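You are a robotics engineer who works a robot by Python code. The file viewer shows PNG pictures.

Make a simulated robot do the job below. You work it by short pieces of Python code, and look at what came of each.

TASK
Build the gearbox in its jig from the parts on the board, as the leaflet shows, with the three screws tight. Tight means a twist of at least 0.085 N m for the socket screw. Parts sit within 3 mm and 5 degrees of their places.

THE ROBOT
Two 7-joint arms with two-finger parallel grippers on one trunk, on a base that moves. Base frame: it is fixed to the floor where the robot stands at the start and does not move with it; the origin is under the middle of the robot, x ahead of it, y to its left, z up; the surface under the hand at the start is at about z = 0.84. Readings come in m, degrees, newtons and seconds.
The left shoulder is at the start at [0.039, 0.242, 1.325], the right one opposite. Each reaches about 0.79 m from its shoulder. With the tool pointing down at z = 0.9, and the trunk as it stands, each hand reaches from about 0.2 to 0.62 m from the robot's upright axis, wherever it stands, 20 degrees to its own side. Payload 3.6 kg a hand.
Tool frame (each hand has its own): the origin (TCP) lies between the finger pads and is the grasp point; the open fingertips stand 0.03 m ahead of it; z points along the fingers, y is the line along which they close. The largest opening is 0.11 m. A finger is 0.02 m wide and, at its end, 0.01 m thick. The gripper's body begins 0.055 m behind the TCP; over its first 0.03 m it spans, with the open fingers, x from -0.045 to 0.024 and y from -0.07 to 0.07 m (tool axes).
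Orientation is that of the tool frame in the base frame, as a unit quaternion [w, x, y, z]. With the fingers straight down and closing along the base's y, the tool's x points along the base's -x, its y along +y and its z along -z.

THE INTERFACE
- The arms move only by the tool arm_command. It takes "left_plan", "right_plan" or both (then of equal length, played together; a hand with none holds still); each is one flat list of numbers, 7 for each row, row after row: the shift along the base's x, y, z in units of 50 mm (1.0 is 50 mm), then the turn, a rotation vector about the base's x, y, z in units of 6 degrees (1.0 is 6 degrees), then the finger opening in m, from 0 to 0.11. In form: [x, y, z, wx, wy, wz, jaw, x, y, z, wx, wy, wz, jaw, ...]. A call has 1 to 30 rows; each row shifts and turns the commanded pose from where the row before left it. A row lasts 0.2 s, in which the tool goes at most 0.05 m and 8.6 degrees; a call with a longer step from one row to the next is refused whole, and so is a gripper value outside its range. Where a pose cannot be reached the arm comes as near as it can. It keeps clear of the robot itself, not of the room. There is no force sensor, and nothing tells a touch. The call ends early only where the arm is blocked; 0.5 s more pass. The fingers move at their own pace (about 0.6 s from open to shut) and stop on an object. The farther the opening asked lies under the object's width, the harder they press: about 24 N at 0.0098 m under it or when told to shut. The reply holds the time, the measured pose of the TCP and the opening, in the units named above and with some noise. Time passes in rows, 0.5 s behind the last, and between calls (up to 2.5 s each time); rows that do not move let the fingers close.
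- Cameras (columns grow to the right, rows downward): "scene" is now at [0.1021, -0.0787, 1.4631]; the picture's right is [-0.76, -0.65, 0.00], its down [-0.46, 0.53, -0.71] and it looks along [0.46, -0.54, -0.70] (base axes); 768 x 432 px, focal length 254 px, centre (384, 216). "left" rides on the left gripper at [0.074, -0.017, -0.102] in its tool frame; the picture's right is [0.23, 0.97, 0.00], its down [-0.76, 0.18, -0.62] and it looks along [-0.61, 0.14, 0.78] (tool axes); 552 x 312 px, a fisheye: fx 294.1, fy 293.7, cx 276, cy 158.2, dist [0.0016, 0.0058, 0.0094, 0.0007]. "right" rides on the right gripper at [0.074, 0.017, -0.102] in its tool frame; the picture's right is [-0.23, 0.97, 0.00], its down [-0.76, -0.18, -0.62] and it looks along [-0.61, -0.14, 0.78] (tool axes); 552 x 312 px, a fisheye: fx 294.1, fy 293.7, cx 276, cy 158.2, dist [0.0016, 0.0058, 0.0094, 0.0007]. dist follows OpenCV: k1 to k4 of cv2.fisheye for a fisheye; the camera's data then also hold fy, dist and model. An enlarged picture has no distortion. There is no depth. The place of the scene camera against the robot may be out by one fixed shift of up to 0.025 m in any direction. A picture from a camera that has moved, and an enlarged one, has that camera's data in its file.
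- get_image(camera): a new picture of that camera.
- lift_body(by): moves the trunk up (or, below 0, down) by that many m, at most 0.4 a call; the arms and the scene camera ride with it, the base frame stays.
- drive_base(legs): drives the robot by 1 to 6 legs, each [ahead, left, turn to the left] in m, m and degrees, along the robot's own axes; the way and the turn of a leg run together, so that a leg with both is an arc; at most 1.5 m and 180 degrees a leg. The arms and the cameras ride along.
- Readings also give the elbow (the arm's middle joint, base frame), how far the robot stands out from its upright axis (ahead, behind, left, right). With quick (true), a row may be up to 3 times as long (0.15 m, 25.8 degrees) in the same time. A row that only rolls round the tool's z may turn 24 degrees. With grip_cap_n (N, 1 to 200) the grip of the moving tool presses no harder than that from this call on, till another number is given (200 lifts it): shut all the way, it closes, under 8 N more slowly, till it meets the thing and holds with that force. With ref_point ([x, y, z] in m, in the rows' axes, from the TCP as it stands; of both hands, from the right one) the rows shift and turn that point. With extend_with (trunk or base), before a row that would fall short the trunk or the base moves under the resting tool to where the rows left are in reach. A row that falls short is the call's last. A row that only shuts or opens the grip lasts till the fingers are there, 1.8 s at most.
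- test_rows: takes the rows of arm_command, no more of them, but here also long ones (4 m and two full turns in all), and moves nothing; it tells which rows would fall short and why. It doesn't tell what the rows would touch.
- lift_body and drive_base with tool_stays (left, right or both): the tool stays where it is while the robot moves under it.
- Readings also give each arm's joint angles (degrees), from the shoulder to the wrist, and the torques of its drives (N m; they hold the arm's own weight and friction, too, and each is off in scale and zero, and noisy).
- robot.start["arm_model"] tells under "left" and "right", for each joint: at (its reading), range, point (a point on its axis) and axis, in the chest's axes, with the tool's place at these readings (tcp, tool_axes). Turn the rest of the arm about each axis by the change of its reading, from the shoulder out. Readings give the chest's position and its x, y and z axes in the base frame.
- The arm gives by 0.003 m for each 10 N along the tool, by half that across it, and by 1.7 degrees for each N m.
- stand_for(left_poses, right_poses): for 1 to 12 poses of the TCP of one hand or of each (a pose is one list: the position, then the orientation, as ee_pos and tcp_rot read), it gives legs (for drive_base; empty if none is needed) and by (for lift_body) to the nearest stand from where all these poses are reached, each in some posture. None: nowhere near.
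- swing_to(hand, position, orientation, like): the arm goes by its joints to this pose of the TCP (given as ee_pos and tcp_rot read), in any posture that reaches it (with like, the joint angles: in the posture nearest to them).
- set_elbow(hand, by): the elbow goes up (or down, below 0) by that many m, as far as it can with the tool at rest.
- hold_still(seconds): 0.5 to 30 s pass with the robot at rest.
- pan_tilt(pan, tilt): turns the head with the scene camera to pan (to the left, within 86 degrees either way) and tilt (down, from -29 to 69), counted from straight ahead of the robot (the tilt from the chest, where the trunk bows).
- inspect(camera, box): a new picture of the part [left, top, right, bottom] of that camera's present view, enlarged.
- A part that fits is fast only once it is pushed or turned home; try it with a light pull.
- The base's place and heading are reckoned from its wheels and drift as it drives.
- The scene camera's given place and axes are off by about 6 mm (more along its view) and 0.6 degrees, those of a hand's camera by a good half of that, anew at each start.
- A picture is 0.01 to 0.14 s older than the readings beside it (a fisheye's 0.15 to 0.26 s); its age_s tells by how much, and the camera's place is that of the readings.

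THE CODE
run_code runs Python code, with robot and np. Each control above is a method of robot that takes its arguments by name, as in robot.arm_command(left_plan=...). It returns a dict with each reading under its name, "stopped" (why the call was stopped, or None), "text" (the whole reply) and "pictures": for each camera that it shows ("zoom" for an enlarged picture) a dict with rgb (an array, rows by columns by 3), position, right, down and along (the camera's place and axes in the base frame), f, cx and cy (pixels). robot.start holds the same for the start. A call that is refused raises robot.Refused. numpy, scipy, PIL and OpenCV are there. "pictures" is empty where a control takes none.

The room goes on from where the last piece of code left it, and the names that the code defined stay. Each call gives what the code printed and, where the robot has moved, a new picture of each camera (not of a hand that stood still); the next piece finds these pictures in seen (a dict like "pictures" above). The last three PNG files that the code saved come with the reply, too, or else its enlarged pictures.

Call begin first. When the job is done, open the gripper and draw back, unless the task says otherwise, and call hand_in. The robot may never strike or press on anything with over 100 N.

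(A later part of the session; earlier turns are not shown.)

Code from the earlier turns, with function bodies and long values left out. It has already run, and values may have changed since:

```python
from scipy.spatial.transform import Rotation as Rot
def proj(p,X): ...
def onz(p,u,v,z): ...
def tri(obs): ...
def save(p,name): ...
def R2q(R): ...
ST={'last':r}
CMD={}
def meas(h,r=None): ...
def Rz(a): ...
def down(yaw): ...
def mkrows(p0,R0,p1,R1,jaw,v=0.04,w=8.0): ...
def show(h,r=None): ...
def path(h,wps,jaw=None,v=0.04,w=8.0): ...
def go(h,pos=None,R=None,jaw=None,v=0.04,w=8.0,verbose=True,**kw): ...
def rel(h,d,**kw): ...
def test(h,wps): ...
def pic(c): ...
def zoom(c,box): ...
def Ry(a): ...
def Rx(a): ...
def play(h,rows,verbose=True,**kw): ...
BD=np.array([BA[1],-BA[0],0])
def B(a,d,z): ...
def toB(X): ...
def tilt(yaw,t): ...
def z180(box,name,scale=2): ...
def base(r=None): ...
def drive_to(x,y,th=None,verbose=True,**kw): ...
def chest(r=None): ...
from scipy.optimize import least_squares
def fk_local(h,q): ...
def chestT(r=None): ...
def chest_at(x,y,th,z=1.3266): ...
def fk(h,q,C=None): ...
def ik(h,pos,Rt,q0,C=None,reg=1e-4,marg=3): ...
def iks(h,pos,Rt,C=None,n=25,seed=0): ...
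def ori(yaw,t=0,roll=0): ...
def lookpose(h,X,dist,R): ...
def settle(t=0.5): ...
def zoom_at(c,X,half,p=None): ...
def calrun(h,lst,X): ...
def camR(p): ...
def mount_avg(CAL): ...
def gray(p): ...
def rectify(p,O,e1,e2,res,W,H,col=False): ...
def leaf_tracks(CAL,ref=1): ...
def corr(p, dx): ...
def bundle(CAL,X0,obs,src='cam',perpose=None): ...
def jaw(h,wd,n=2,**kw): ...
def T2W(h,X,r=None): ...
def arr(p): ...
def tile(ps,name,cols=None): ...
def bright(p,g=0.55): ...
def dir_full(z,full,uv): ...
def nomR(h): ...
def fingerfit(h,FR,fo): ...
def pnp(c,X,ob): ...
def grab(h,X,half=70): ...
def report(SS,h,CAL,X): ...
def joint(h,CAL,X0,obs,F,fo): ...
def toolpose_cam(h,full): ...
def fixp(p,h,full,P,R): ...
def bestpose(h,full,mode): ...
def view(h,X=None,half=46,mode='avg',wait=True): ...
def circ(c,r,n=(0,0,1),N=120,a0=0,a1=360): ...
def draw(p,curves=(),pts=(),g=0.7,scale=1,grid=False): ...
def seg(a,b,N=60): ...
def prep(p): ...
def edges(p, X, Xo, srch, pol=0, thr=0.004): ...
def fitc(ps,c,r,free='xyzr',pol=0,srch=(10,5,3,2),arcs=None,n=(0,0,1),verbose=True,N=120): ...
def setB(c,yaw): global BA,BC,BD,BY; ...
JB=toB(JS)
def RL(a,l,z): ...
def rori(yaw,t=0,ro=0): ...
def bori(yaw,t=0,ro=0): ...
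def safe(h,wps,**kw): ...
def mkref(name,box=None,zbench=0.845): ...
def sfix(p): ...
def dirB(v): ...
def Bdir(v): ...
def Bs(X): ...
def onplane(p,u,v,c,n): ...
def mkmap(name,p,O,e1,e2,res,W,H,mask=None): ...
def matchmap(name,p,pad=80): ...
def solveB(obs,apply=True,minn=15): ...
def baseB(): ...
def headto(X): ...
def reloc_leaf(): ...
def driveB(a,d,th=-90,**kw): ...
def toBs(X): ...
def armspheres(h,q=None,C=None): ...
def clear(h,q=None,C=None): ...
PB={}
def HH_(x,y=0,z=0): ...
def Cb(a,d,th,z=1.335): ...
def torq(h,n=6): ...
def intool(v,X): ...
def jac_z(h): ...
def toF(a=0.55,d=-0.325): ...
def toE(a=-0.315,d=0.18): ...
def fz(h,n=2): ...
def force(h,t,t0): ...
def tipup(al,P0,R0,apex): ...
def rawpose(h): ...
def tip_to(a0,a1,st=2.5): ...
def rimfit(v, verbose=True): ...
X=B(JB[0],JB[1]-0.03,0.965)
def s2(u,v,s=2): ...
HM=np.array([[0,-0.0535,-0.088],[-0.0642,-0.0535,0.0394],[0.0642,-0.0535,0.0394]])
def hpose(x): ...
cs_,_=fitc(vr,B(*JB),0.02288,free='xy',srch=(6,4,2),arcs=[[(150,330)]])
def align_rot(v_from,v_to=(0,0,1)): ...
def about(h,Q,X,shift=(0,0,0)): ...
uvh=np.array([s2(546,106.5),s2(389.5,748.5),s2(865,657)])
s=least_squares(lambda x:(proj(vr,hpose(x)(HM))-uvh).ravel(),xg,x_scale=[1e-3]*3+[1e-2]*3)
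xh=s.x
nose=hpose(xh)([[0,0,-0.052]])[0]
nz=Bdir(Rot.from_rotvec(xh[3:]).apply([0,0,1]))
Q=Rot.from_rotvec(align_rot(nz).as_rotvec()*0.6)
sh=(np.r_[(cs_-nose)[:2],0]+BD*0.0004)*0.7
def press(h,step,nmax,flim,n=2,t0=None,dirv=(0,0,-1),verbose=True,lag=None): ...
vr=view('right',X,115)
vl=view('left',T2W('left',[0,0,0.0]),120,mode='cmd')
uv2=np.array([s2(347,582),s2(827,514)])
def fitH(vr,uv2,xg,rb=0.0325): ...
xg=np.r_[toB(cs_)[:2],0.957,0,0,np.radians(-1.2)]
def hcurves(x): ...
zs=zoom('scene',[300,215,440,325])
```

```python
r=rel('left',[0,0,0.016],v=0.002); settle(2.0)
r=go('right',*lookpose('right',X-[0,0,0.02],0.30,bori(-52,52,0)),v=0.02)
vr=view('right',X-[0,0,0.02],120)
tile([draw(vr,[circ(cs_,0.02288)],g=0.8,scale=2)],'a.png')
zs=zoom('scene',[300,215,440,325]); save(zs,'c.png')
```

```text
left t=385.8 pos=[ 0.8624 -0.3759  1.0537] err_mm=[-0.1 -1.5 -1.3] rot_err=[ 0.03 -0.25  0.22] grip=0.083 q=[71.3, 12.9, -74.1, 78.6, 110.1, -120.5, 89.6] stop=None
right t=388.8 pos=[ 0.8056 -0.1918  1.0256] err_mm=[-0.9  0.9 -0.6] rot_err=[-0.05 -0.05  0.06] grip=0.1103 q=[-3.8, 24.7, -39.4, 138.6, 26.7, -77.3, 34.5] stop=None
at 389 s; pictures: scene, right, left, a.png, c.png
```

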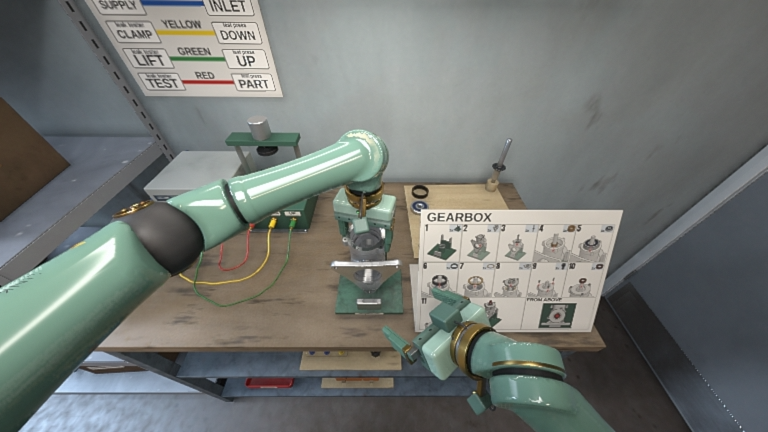

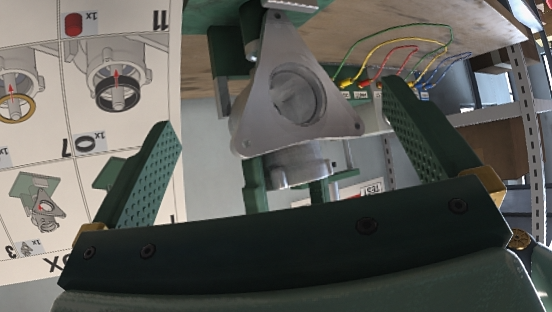

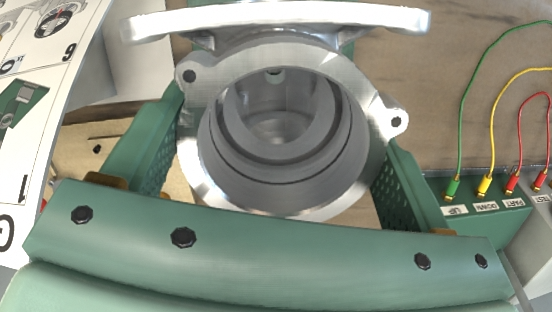

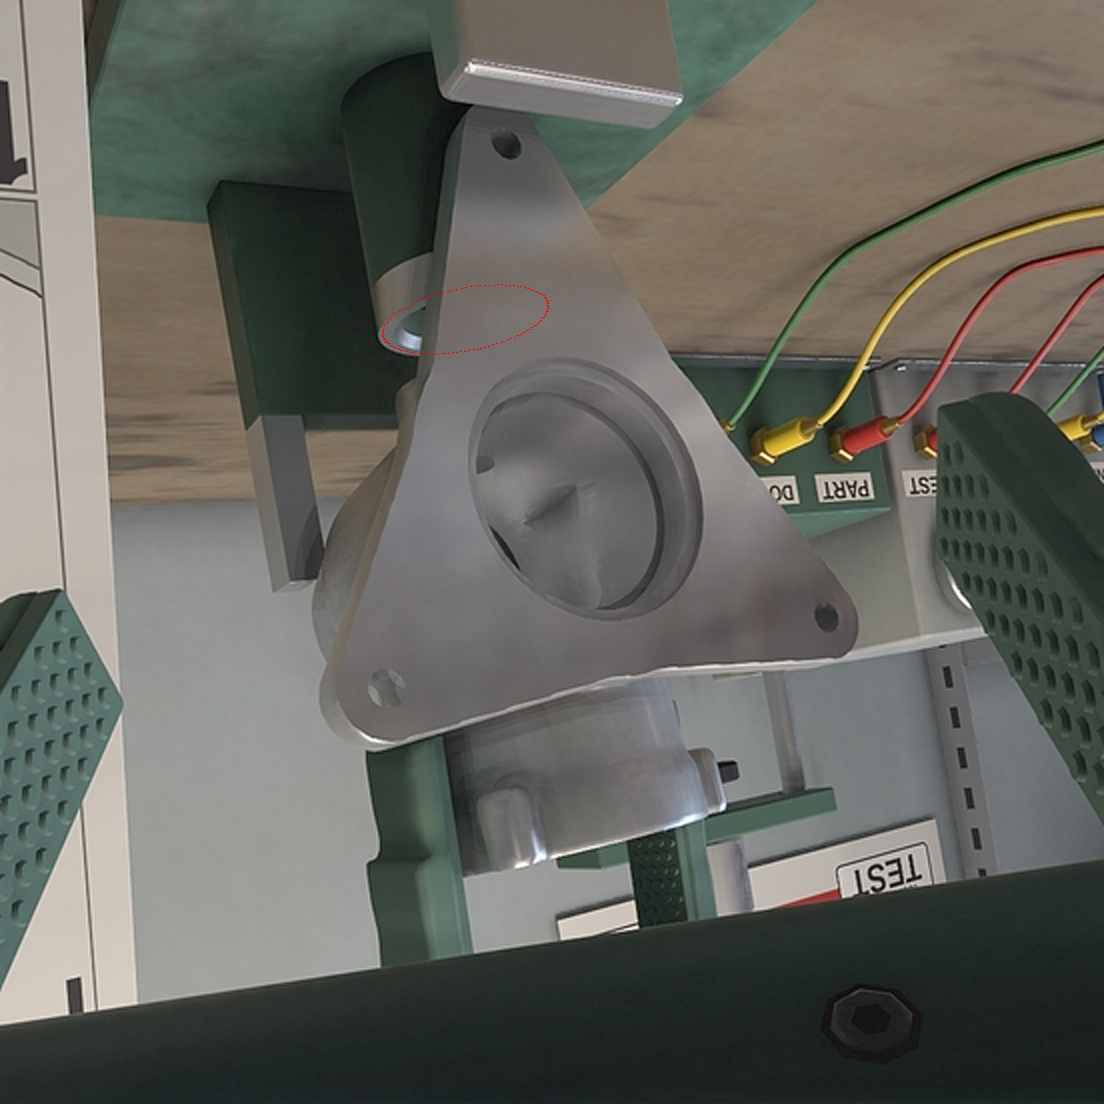

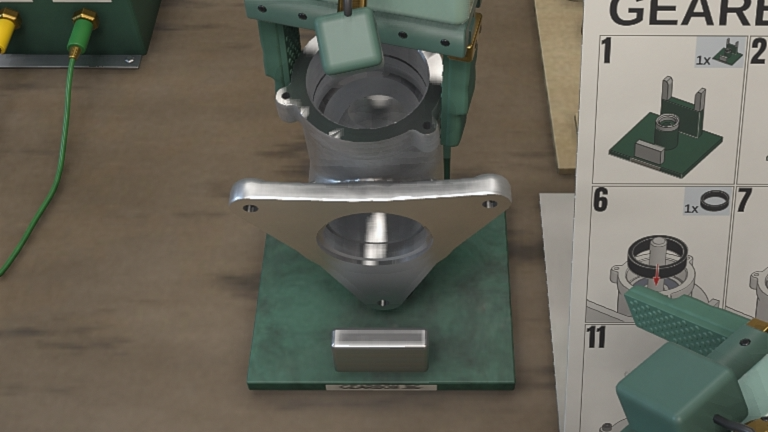

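```python
def solveH(vr,uvs,xg):
    uvh=np.array([s2(*u) for u in uvs])
    s=least_squares(lambda x:(proj(vr,hpose(x)(HM))-uvh).ravel(),xg,x_scale=[1e-3]*3+[1e-2]*3); x=s.x
    nose=hpose(x)([[0,0,-0.052]])[0]; print(x[:3],np.degrees(x[3:]),'nose-socket',dirB(nose-cs_)*1000,'rim',toB(hpose(x)([[0,0,0.0833]])[0]),'tcp',toB(CMD['left'][0]))
    return x,nose
cs_,_=fitc(vr,cs_,0.02288,free='xy',srch=(4,3,2),arcs=[[(175,275)]]); print('socket',toB(cs_))
xh,nose=solveH(vr,[(506,144.5),(386,687.5),(826,617)],np.r_[0.543,0.16,0.98,0.12,0,0])
tile([draw(vr,hcurves(xh)+[circ(cs_,0.02288)],g=0.8,scale=2)],'a.png')
```

```text
circle [ 0.8604 -0.3715  0.915 ] dia mm 45.76 med px [0.06] n [27]
socket [0.5427 0.1517 0.915 ]
[0.543  0.1587 0.979 ] [ 5.1721  1.0657 -0.7134] nose-socket [-0.5967 11.6964 12.1969] rim [0.5445 0.1512 1.0619] tcp [0.5456 0.154  1.055 ]
at 389 s; pictures: a.png
```

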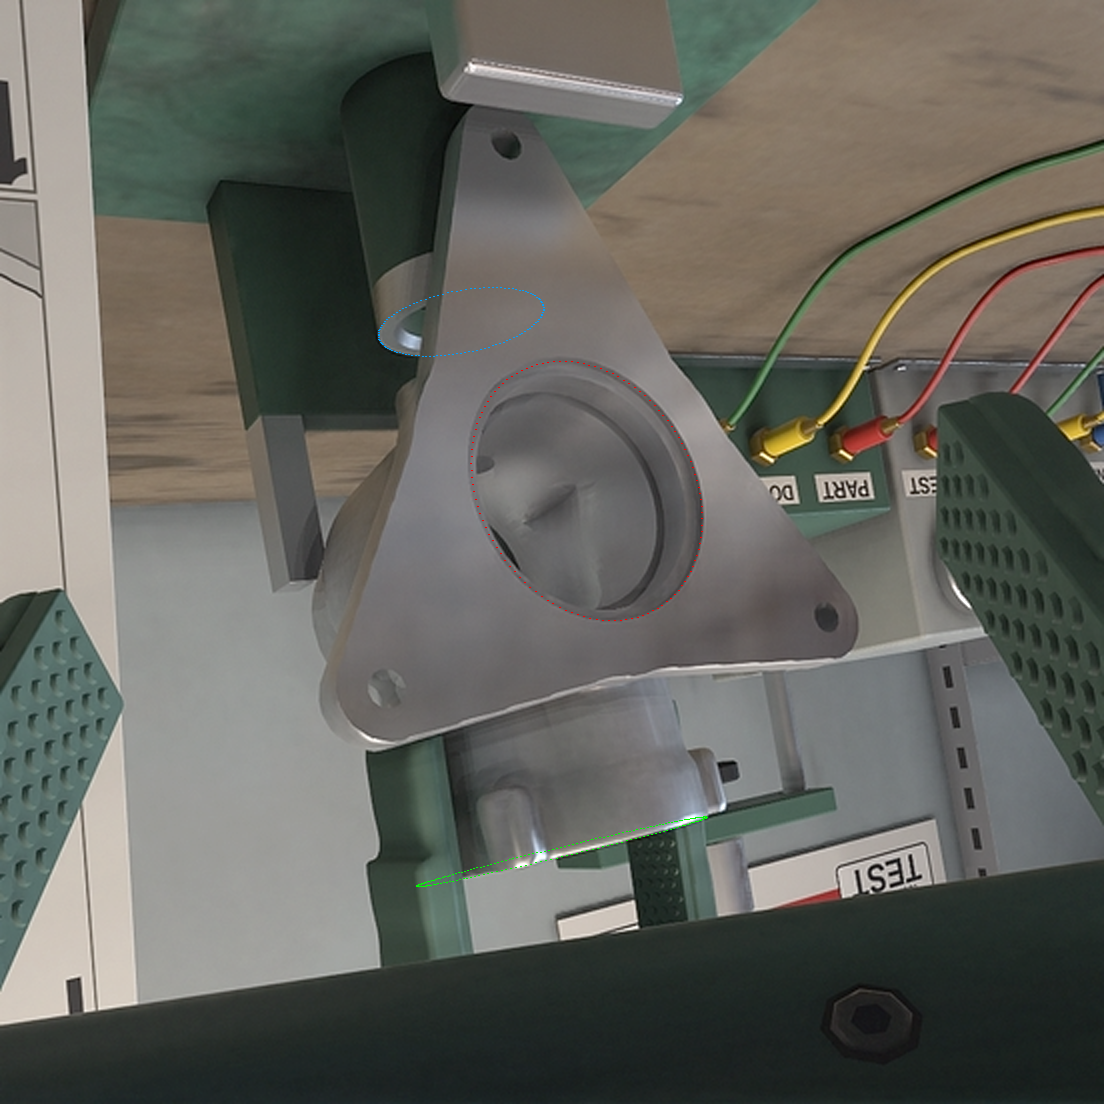

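```python
r=rel('left',np.r_[(cs_-nose)[:2],0],v=0.002)
r=rel('left',[0,0,-0.008],v=0.002)
vr=view('right',X-[0,0,0.02],120)
xg=xh.copy(); xg[:3]+=dirB(np.r_[(cs_-nose)[:2],-0.008]); print(proj(vr,hpose(xg)(HM))*2)
tile([draw(vr,hcurves(xg),pts=hpose(xg)(HM),g=0.8,scale=2)],'a.png')
```

```text
left t=390.9 pos=[ 0.8656 -0.3634  1.0525] err_mm=[-0.7 -0.  -2.5] rot_err=[ 0.03 -0.25  0.32] grip=0.083 q=[69.7, 14.0, -72.9, 82.6, 110.1, -122.6, 93.1] stop=None
left t=392.2 pos=[ 0.8662 -0.3655  1.0464] err_mm=[-0.1 -2.1 -0.6] rot_err=[-0.08 -0.05  0.22] grip=0.083 q=[68.7, 13.8, -72.7, 82.1, 108.4, -121.6, 91.8] stop=None
[[526.8739  83.7862]
 [405.4659 639.6192]
 [856.0677 576.9753]]
at 393 s; pictures: scene, left, a.png
```

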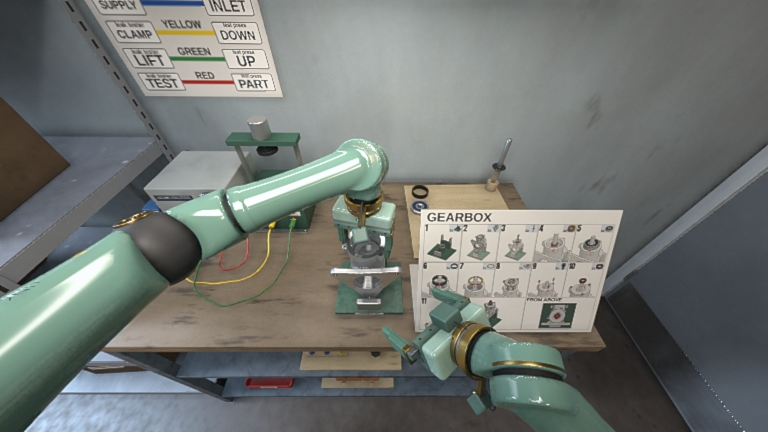

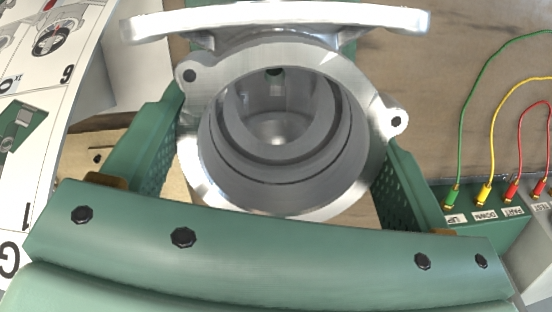

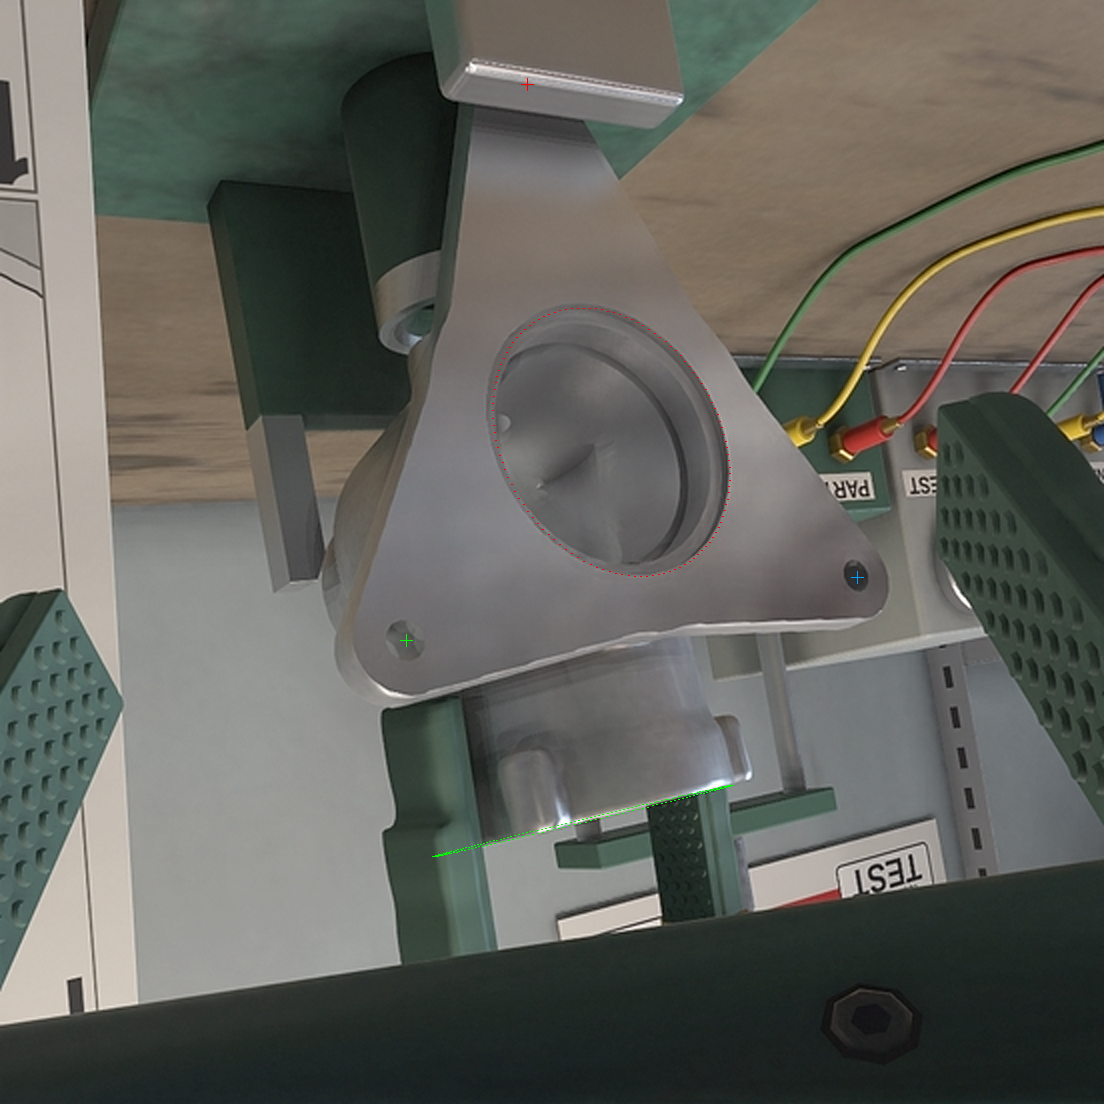

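```python
nose=hpose(xg)([[0,0,-0.052]])[0]; nz=Bdir(Rot.from_rotvec(xg[3:]).apply([0,0,1])); rv=align_rot(nz).as_rotvec()
t0=torq('left',3); P0_,R0_=CMD['left'][0].copy(),CMD['left'][1]
for fr,dz in [(0,-0.004),(0.1,-0.007),(0.4,-0.009),(0.7,-0.0105),(1.0,-0.012),(1.0,-0.014),(1.0,-0.016),(1.0,-0.018),(1.0,-0.020)]:
    Q=Rot.from_rotvec(rv*fr)
    go('left',nose+Q.apply(P0_-nose)+[0,0,dz],Q*R0_,v=0.002,verbose=False)
    F=force('left',torq('left',2),t0); print(fr,dz,'err',np.round(dirB(meas('left')[0]-CMD['left'][0])*1000,1),'F',np.round(dirB(F),1))
    if F[2]>11: break
vr=view('right',X-[0,0,0.02],120)
xs=np.r_[toB(cs_)[:2],0.956,0,0,np.radians(-1.2)]; print(proj(vr,hpose(xs)(HM))*2)
tile([draw(vr,hcurves(xs),pts=hpose(xs)(HM),g=0.8,scale=2)],'a.png')
```

```text
0 -0.004 err [1.7 0.6 0.2] F [-1.1 -1.6  1.4]
0.1 -0.007 err [-0.3 -0.1  0.1] F [ 2.4 -3.6  3.5]
0.4 -0.009 err [-0.7 -1.2  0.4] F [-1.1 -2.6  4.3]
0.7 -0.0105 err [ 0.6 -0.6  2.6] F [-0.8 -3.1  6. ]
1.0 -0.012 err [-1.3  0.3 -0.6] F [ 1.7 -5.2  0.1]
1.0 -0.014 err [-0.1 -0.1 -0.5] F [ 0.1  0.2 -1.1]
1.0 -0.016 err [-0.3 -0.4 -0.1] F [-0.9  0.2  2.4]
1.0 -0.018 err [-0.3 -0.7  1.9] F [-2.2  1.2 12.1]
[[525.1088  29.8168]
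 [367.1998 593.1616]
 [820.7292 549.4831]]
at 408 s; pictures: scene, left, a.png
```

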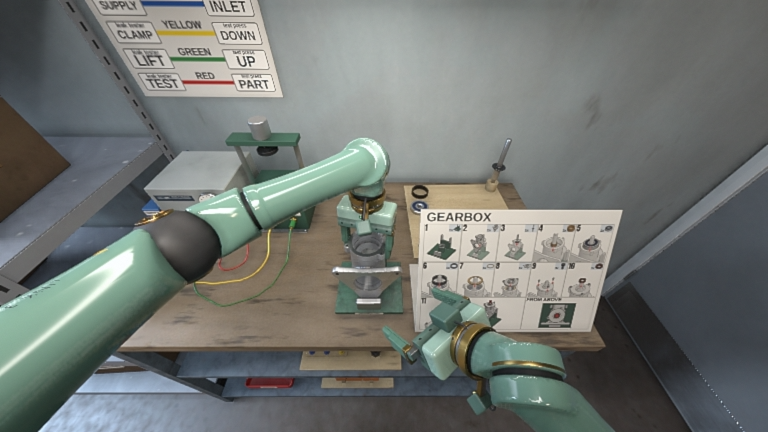

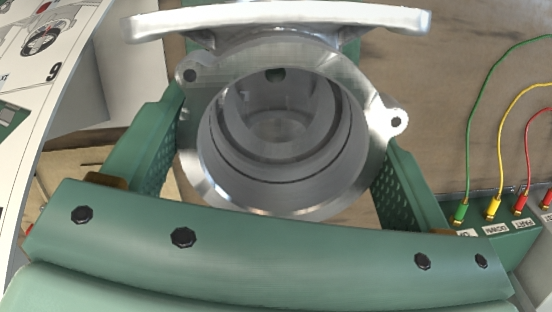

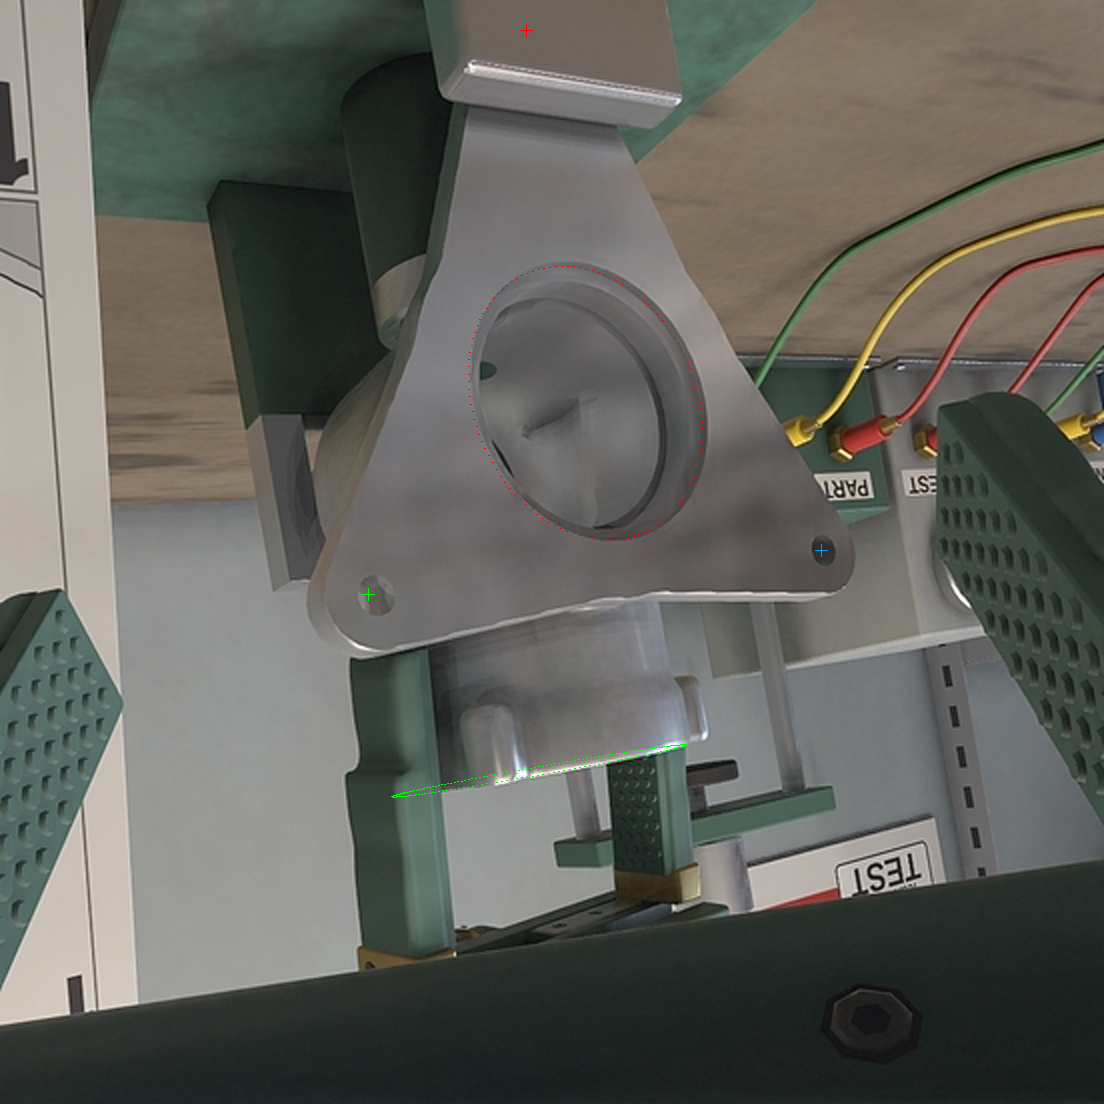

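```python
r=jaw('left',0.104,3); r=rel('left',[0,0,0.06],v=0.015)
vr=view('right',X-[0,0,0.02],120)
RIM=B(JB[0],JB[1],1.0393); VT=[]
for y,t,ro,d in [(-90,-15,0,0.22),(-160,5,0,0.21),(-100,20,0,0.21)]:
    w_=lookpose('left',RIM,d,bori(y,t,ro)); print(toB(w_[0]))
    if safe('left',[w_],jaw=0.11): VT.append(view('left',RIM,85))
tile([draw(v,[circ(RIM,0.0405)],g=0.9) for v in VT]+[draw(vr,hcurves(xs),pts=hpose(xs)(HM))],'a.png',2)
```

```text
left t=410.0 pos=[ 0.861  -0.3729  1.0882] err_mm=[ 0.1  1.  -1.1] rot_err=[-0.06  0.22  0.04] grip=0.1038 q=[76.2, 11.0, -74.3, 74.5, 121.8, -127.3, 92.6] stop=None
[0.5512 0.1687 1.1496]
left t=411.9 pos=[ 0.8628 -0.3926  1.1477] err_mm=[-1.2 -2.5 -1.9] rot_err=[ 0.17 -0.01  0.34] grip=0.1101 q=[87.0, 8.6, -79.1, 61.8, 141.4, -132.7, 103.4] stop=None
[0.5625 0.1531 1.1399]
left t=414.8 pos=[ 0.8797 -0.3793  1.1367] err_mm=[ 0.6 -1.  -3.2] rot_err=[-0.07  0.04 -0.33] grip=0.1101 q=[69.5, 16.0, -57.9, 89.3, 118.8, -138.4, 44.5] stop=None
[0.559  0.1109 1.132 ]
left t=417.3 pos=[ 0.8863 -0.3373  1.1298] err_mm=[-1.  -0.6 -2.2] rot_err=[0.12 0.07 0.16] grip=0.1101 q=[69.6, 23.3, -68.4, 113.0, 100.1, -127.2, 113.1] stop=None
at 418 s; pictures: scene, left, a.png
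```

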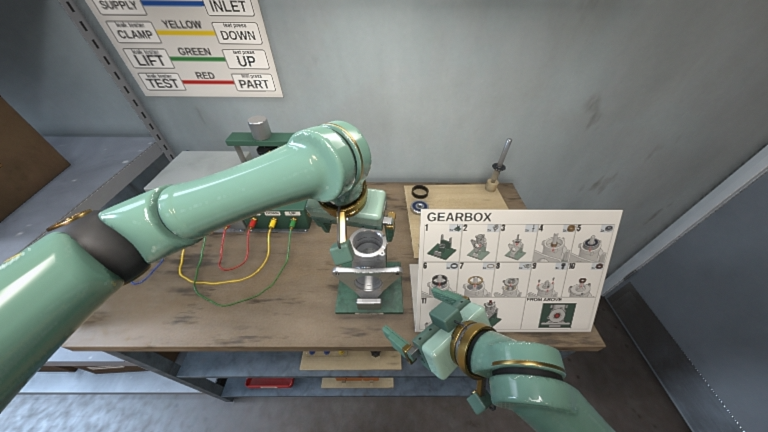

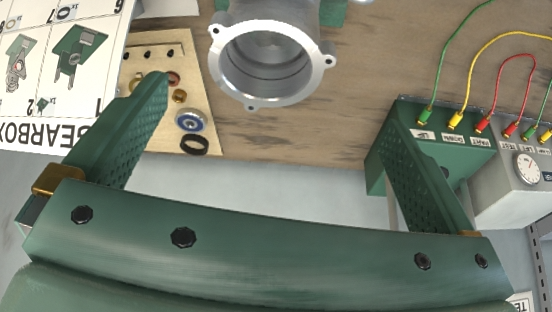

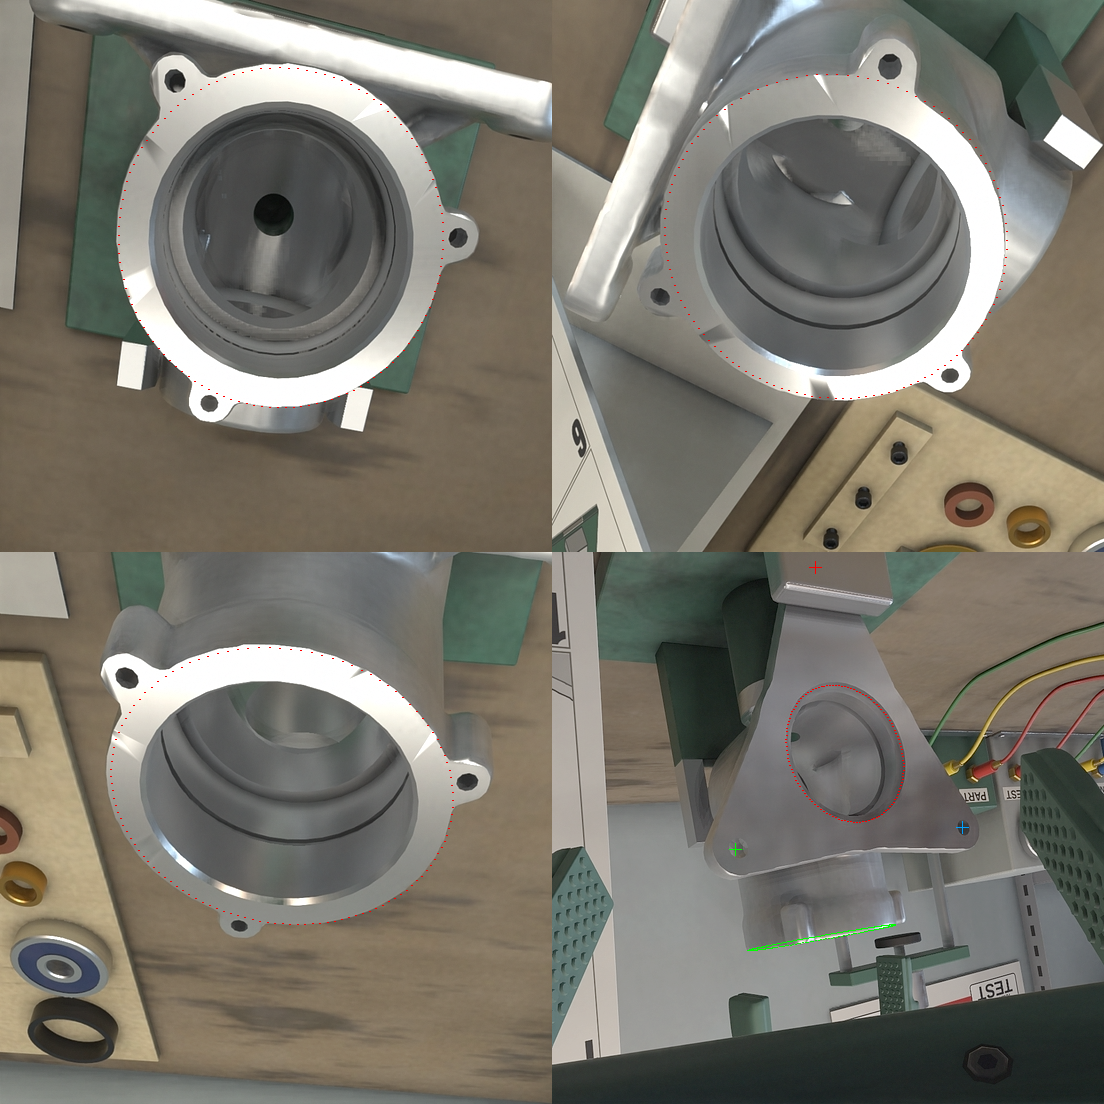

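```python
cr,rr=fitc(VT,RIM,0.0405,srch=(5,3,2)); print('rim',toB(cr))
for v in VT: print(toB(fitc(v,cr,rr,free='xyz',srch=(4,2),verbose=False)[0]))
LG=[]
for obs in ([(175,81),(108,296),(127,126)],[(458,237),(338,66),(468,230)],[(209,402),(397,375),(239,373)]):
    X_,e=tri([(VT[i],*uv) for i,uv in enumerate(obs)]); LG.append(X_); print('lug',np.round(dirB(X_-cr)*1000,2),e)
c_,r_=fitc(VT,LG[1],0.0026,srch=(4,2),free='xyzr')
c0_,_=fitc(VT[0],cr,rr,free='xyz',srch=(4,2))
for z in (0.904,0.915,0.925):
    print(z,np.round(dirB(onz(VT[0],273.5,214.5,z)-c0_)*1000,1), np.linalg.norm(onz(VT[0],253,214.5,z)-onz(VT[0],294,214.5,z)))
fitc(VT[1:],cr-[0,0,0.025],0.0315,free='zr',srch=(8,4,2),arcs=[[(130,220)],[(200,290)]])
zz=view('left',RIM,46); 
tile([draw(VT[0],g=0.5,scale=2)],'a.png')
```

```text
circle [ 0.8612 -0.3708  1.0397] dia mm 81.43 med px [0.69, 0.31, 0.35] n [100, 98, 101]
rim [0.5433 0.1508 1.0398]
[0.5436 0.1509 1.0397]
[0.5431 0.151  1.0394]
[0.5432 0.1506 1.0399]
lug [-31.55 -30.78   0.05] [0.28, 0.12, 0.26]
lug [ 42.76 -12.13   0.27] [0.1, 0.2, 0.14]
lug [-10.75  42.6    0.2 ] [0.14, 0.08, 0.14]
circle [ 0.9054 -0.3709  1.0398] dia mm 4.7 med px [0.88, 0.39, 0.22] n [120, 120, 120]
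circle [ 0.8615 -0.3709  1.0397] dia mm 81.43 med px [0.22] n [99]
0.904 [   1.1    1.7 -135.7] 0.01633885904423141
0.915 [   0.7    0.9 -124.7] 0.015829406307745666
0.925 [   0.3    0.3 -114.7] 0.01536626745639481
circle [ 0.8612 -0.3708  1.0156] dia mm 63.6 med px [0.07, 0.15] n [30, 30]
at 418 s; pictures: scene, a.png
```

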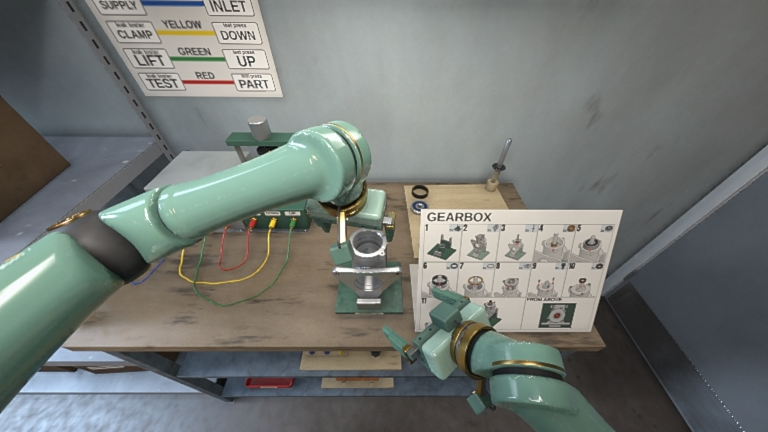

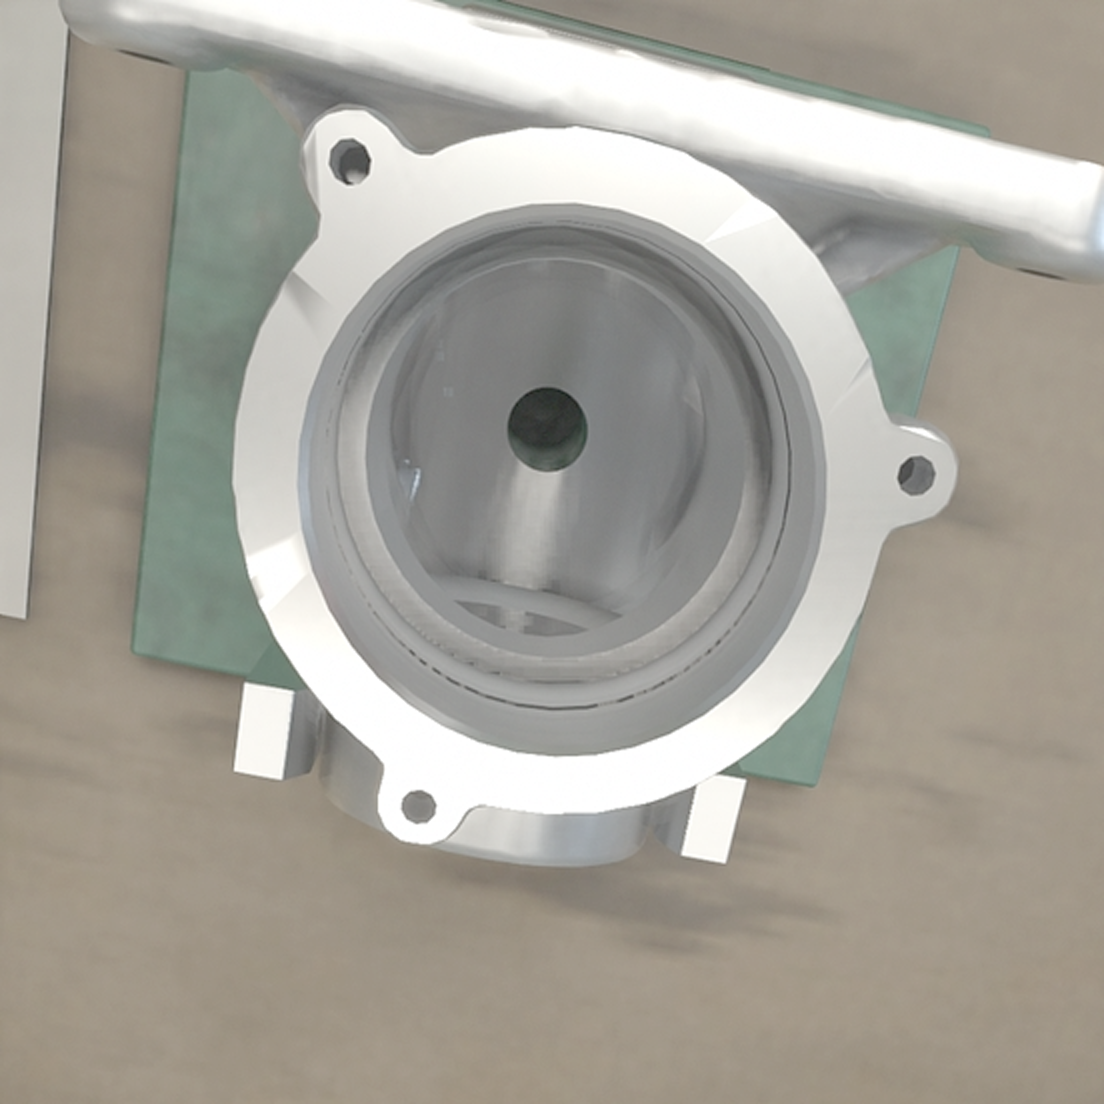

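```python
RIMB=toB(cr); LGB=[toB(x) for x in LG]; RR=rr
def travel(z=1.25,yaw=0,v=0.04):
    return safe('left',[(RL(0.17,0.50,z),rori(yaw))],v=v)
r=safe('left',[(B(0.68,0.08,1.2),bori(-90))]); travel()
print(ST['last']['stands out'])
print(toE(),baseB())
def reloc_board():
    w_=lookpose('left',B(0.24,0.42,0.86),0.36,bori(-90,-15,0)); safe('left',[w_],verbose=False)
    v=view('left',B(0.24,0.42,0.86),115); obs=[]
    for nm in ('board0','board5'):
        try: obs.append((v,)+matchmap(nm,v))
        except Exception as e: print(nm,'no match')
    solveB(obs,minn=8); return v
v=reloc_board()
tile([draw(v,[circ(B(*PB['cover']),0.0407),circ(B(*PB['shim']),0.0316),circ(B(*PB['bearing']),0.0264)])],'a.png')
```

```text
left t=420.1 pos=[ 1.0128 -0.3415  1.198 ] err_mm=[ 0.6 -1.1 -2. ] rot_err=[-0.02 -0.16 -0.1 ] grip=0.1101 q=[86.9, 42.5, -72.1, 112.7, 139.7, -132.0, 118.1] stop=None
left t=423.4 pos=[ 1.3836 -0.195   1.2498] err_mm=[-2.9  0.2 -0.2] rot_err=[-0.02 -0.16 -0.4 ] grip=0.1101 q=[85.4, 123.8, -62.5, 130.2, 154.2, -130.0, 56.4] stop=None
[0.385, 0.324, 0.583, 0.428]
reloc n 572 shift mm [2.6 4.5] yaw 0.49 med px 0.7
base in bench [ -0.1027  -0.466  -90.5948]
True [ -0.3141   0.1805 -90.1948]
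reloc n 100 shift mm [-0.8 -0.2] yaw 0.15 med px 0.3
at 443 s; pictures: scene, right, left, a.png
```

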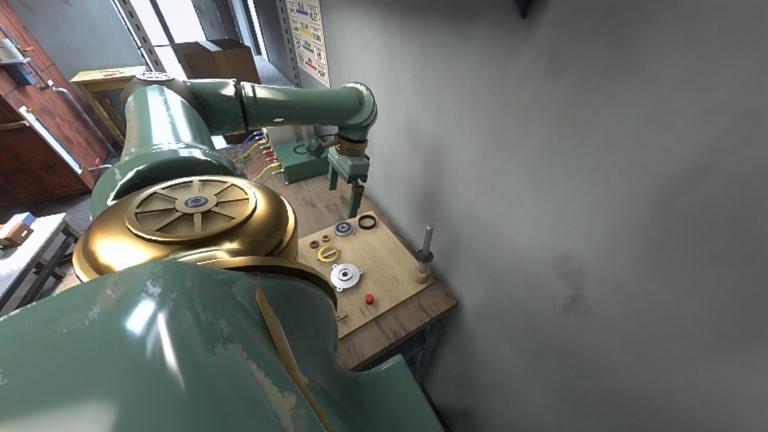

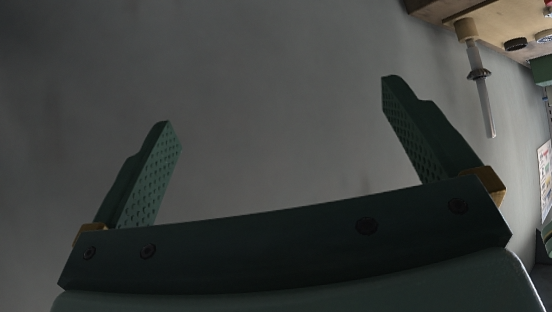

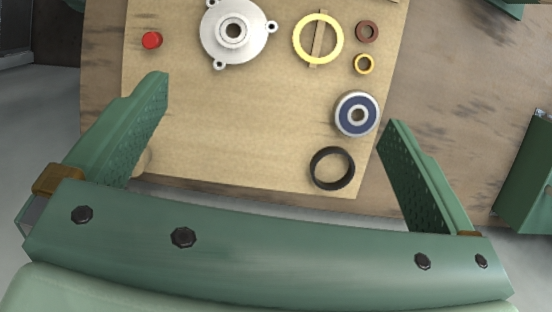

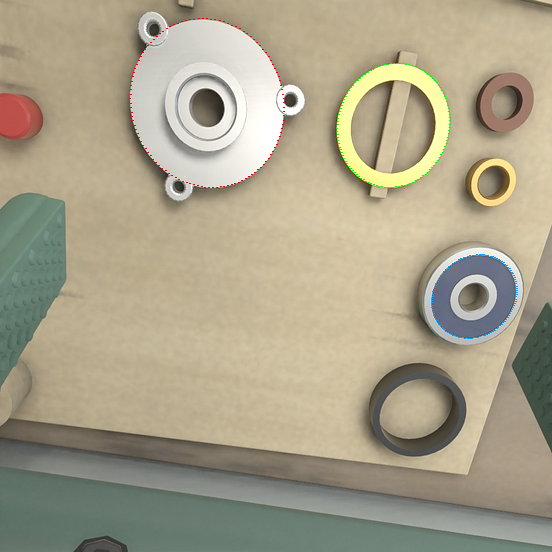

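```python
VB6=v
SH=B(0.08,0.555,0.97); VS=[]
for y,t,ro,d in [(-90,22,0,0.27),(-150,20,0,0.27)]:
    w_=lookpose('left',SH,d,bori(y,t,ro)); print(toB(w_[0]))
    if safe('left',[w_]): print(clear('left')); VS.append(view('left',SH,90))
vr=view('right',B(0.08,0.555,0.95),75)
tile([draw(v,pts=[SH],g=0.8) for v in VS+[vr]],'a.png',3)
```

```text
[0.085  0.4682 1.1048]
left t=446.2 pos=[ 0.3327 -0.5592  1.1056] err_mm=[-3.7 -2.5  0.8] rot_err=[-0.04  0.02  0.12] grip=0.1101 q=[91.1, 107.5, -101.3, 143.5, 86.8, -76.3, 63.0] stop=None
{'leaf': 0.146, 'il': 33, 'wall': 0.118, 'iw': 32, 'elbow': array([0.23, 0.16, 1.33])}
[0.1536 0.5183 1.1078]
left t=448.7 pos=[ 0.3879 -0.6232  1.1083] err_mm=[-1.3 -0.   0.5] rot_err=[-0.15  0.18 -0.16] grip=0.1101 q=[95.0, 99.4, -99.7, 110.3, 126.7, -82.9, -28.6] stop=None
{'leaf': 0.158, 'il': 9, 'wall': 0.027, 'iw': 34, 'elbow': array([0.24, 0.2 , 1.32])}
at 450 s; pictures: scene, left, a.png
```

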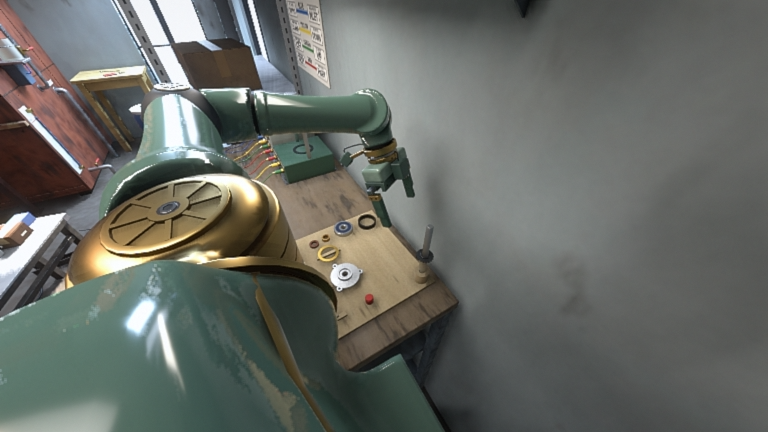

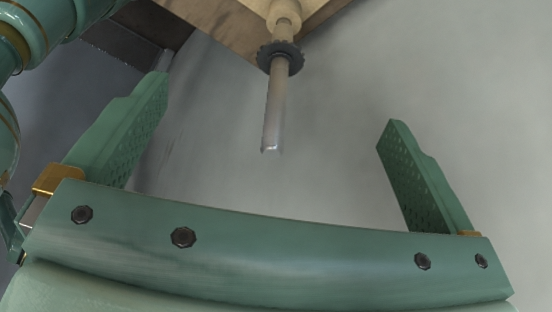

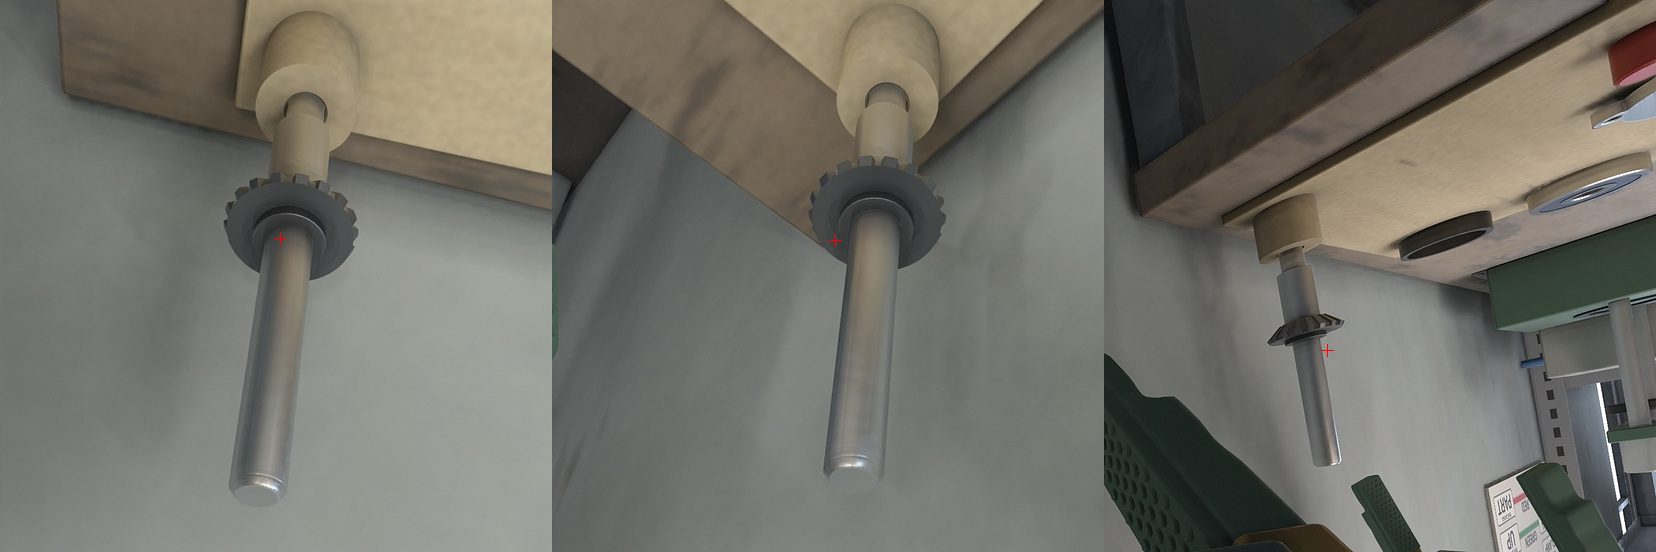

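```python
def T(obs,name=''):
    X_,e=tri(obs); print(name,np.round(toB(X_),4),e); return X_
top=T([(VS[0],258,494),(VS[1],301,480),(vr,223,464)],'top')
gear=T([(VS[0],290,230),(VS[1],325,217)],'gear')
st=T([(VS[0],306,107),(VS[1],336,100),(vr,186,252)],'stand top')
cst,rst=fitc(VS,st,0.018,srch=(5,3,2)); print(toB(cst))
def width(v,X,r0,ax=(0,0,1),srch=8,L=0.006,pol=0):
    # silhouette of a cylinder around X: returns sideways offset vector, radius
    ax=np.array(ax,float); d=np.array(X)-v['position']; s=np.cross(d,ax); s/=np.linalg.norm(s); o=[]
    for sg in (1,-1):
        A=seg(X+sg*r0*s-ax*L,X+sg*r0*s+ax*L,24); e=edges(v,A,A+sg*s*5e-4,srch,pol)
        dd=np.sum((e[0]-proj(v,A))*e[1],1); k=np.sum((proj(v,A+sg*s*1e-3)-proj(v,A))*e[1],1)
        o.append(sg*(r0+np.median((dd/k)[e[2]])*1e-3) if e[2].sum()>3 else np.nan)
    return s,(o[0]+o[1])/2,(o[0]-o[1])/2
def axispt(vs,X,r0,ax=(0,0,1),srch=8,L=0.006,pol=0,verbose=True):
    X=np.array(X,float)
    for sr in (srch,3):
        W=[width(v,X,r0,ax,sr,L,pol) for v in vs]; A=np.array([w[0] for w in W]); b=np.array([w[1] for w in W])
        X=X+np.linalg.lstsq(A,b,rcond=1e-2)[0]; r0=np.mean([w[2] for w in W])
    if verbose: print('axis',np.round(toB(X),4),'dia',np.round([w[2]*2000 for w in W],2))
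    return X,r0
for z,r0 in ((1.04,0.008),(0.99,0.008),(0.925,0.0095),(0.888,0.007)):
    axispt(VS,np.r_[top[:2],z],r0,L=0.003)
for uv in [(190,266),(197,316),(203,330),(207,339)]:
    print(toB(onplane(vr,*uv,top,np.r_[(top-vr['position'])[:2],0])))
```

```text
top [0.0846 0.5683 1.0586] [0.58, 0.31, 0.28]
gear [0.0844 0.5683 0.9507] [0.07, 0.07]
stand top [0.0848 0.5676 0.8841] [1.22, 0.51, 1.23]
circle [ 0.3093 -0.6527  0.8849] dia mm 39.72 med px [0.11, 0.12] n [86, 100]
[0.0844 0.5679 0.8849]
axis [0.0844 0.5683 1.04  ] dia [16.86 16.88]
axis [0.0844 0.5682 0.99  ] dia [16.84 16.84]
axis [0.0838 0.5708 0.925 ] dia [18.74 21.45]
axis [0.0843 0.5672 0.888 ] dia [14.67 15.83]
[0.0849 0.5676 0.8969]
[0.0845 0.5686 0.9375]
[0.0852 0.5666 0.9497]
[0.0856 0.5652 0.9576]
at 450 s; pictures: none, as the robot has not moved
```

```python
SHX=B(0.0844,0.5683,1.0586); Rg=bori(-90,14)
Pg=SHX+[0,0,-0.006]
r=safe('left',[(B(0.11,0.51,1.115),Rg),(Pg-Rg.apply([0,0,0.05]),Rg)],jaw=0.05,v=0.02); print(clear('left'))
v=view('left',SHX-[0,0,0.02],60,mode='cmd'); Xa,_=axispt([v],SHX-[0,0,0.025],0.00843)
dl=Xa-(SHX-[0,0,0.025]); print(dl)
r=safe('left',[(Pg+dl,Rg)],v=0.01); print(clear('left'))
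t0=torq('left',2); r=jaw('left',0.0,4); show('left'); print(force('left',torq('left',2),t0))
r=rel('left',[0,0,0.01],v=0.003); r=rel('left',[0,0,0.045],v=0.008)
v=view('left',T2W('left',[0,0,0.06]),100,mode='cmd'); vr=view('right',B(0.084,0.568,0.99),75)
tile([draw(v),draw(vr)],'a.png')
```

```text
left t=452.2 pos=[ 0.311  -0.6415  1.1027] err_mm=[-1.4 -0.1  1.6] rot_err=[ 0.14 -0.02  0.04] grip=0.0506 q=[84.8, 86.7, -91.6, 123.3, 100.1, -84.9, 64.2] stop=None
{'leaf': 0.174, 'il': 2, 'wall': 0.019, 'iw': 32, 'elbow': array([0.24, 0.27, 1.33])}
axis [0.0845 0.5683 1.0336] dia [16.93]
[ 0.0001 -0.      0.    ]
left t=454.3 pos=[ 0.3083 -0.6538  1.0539] err_mm=[-1.  -0.7  1.3] rot_err=[ 0.05 -0.1  -0.1 ] grip=0.0506 q=[78.9, 82.8, -94.4, 118.5, 91.6, -75.9, 62.3] stop=None
{'leaf': 0.172, 'il': 3, 'wall': 0.008, 'iw': 32, 'elbow': array([0.23, 0.29, 1.32])}
left t=456.4 pos=[ 0.308  -0.654   1.0538] err_mm=[-1.3 -0.9  1.2] rot_err=[-0.04 -0.15  0.07] grip=0.0169 q=[78.9, 82.7, -94.4, 118.7, 91.3, -76.0, 62.5] stop=None
[ 1.387   1.0279 -0.8712]
left t=458.7 pos=[ 0.3097 -0.6544  1.0635] err_mm=[ 0.4 -1.3  0.9] rot_err=[0.01 0.16 0.03] grip=0.0169 q=[79.8, 83.6, -93.4, 119.1, 93.4, -77.3, 62.0] stop=None
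left t=460.3 pos=[ 0.308  -0.6539  1.1074] err_mm=[-1.3 -0.8 -0.2] rot_err=[ 0.22 -0.12 -0.02] grip=0.0169 q=[83.9, 85.0, -89.2, 121.3, 101.6, -86.3, 64.0] stop=None
at 461 s; pictures: scene, left, a.png
```

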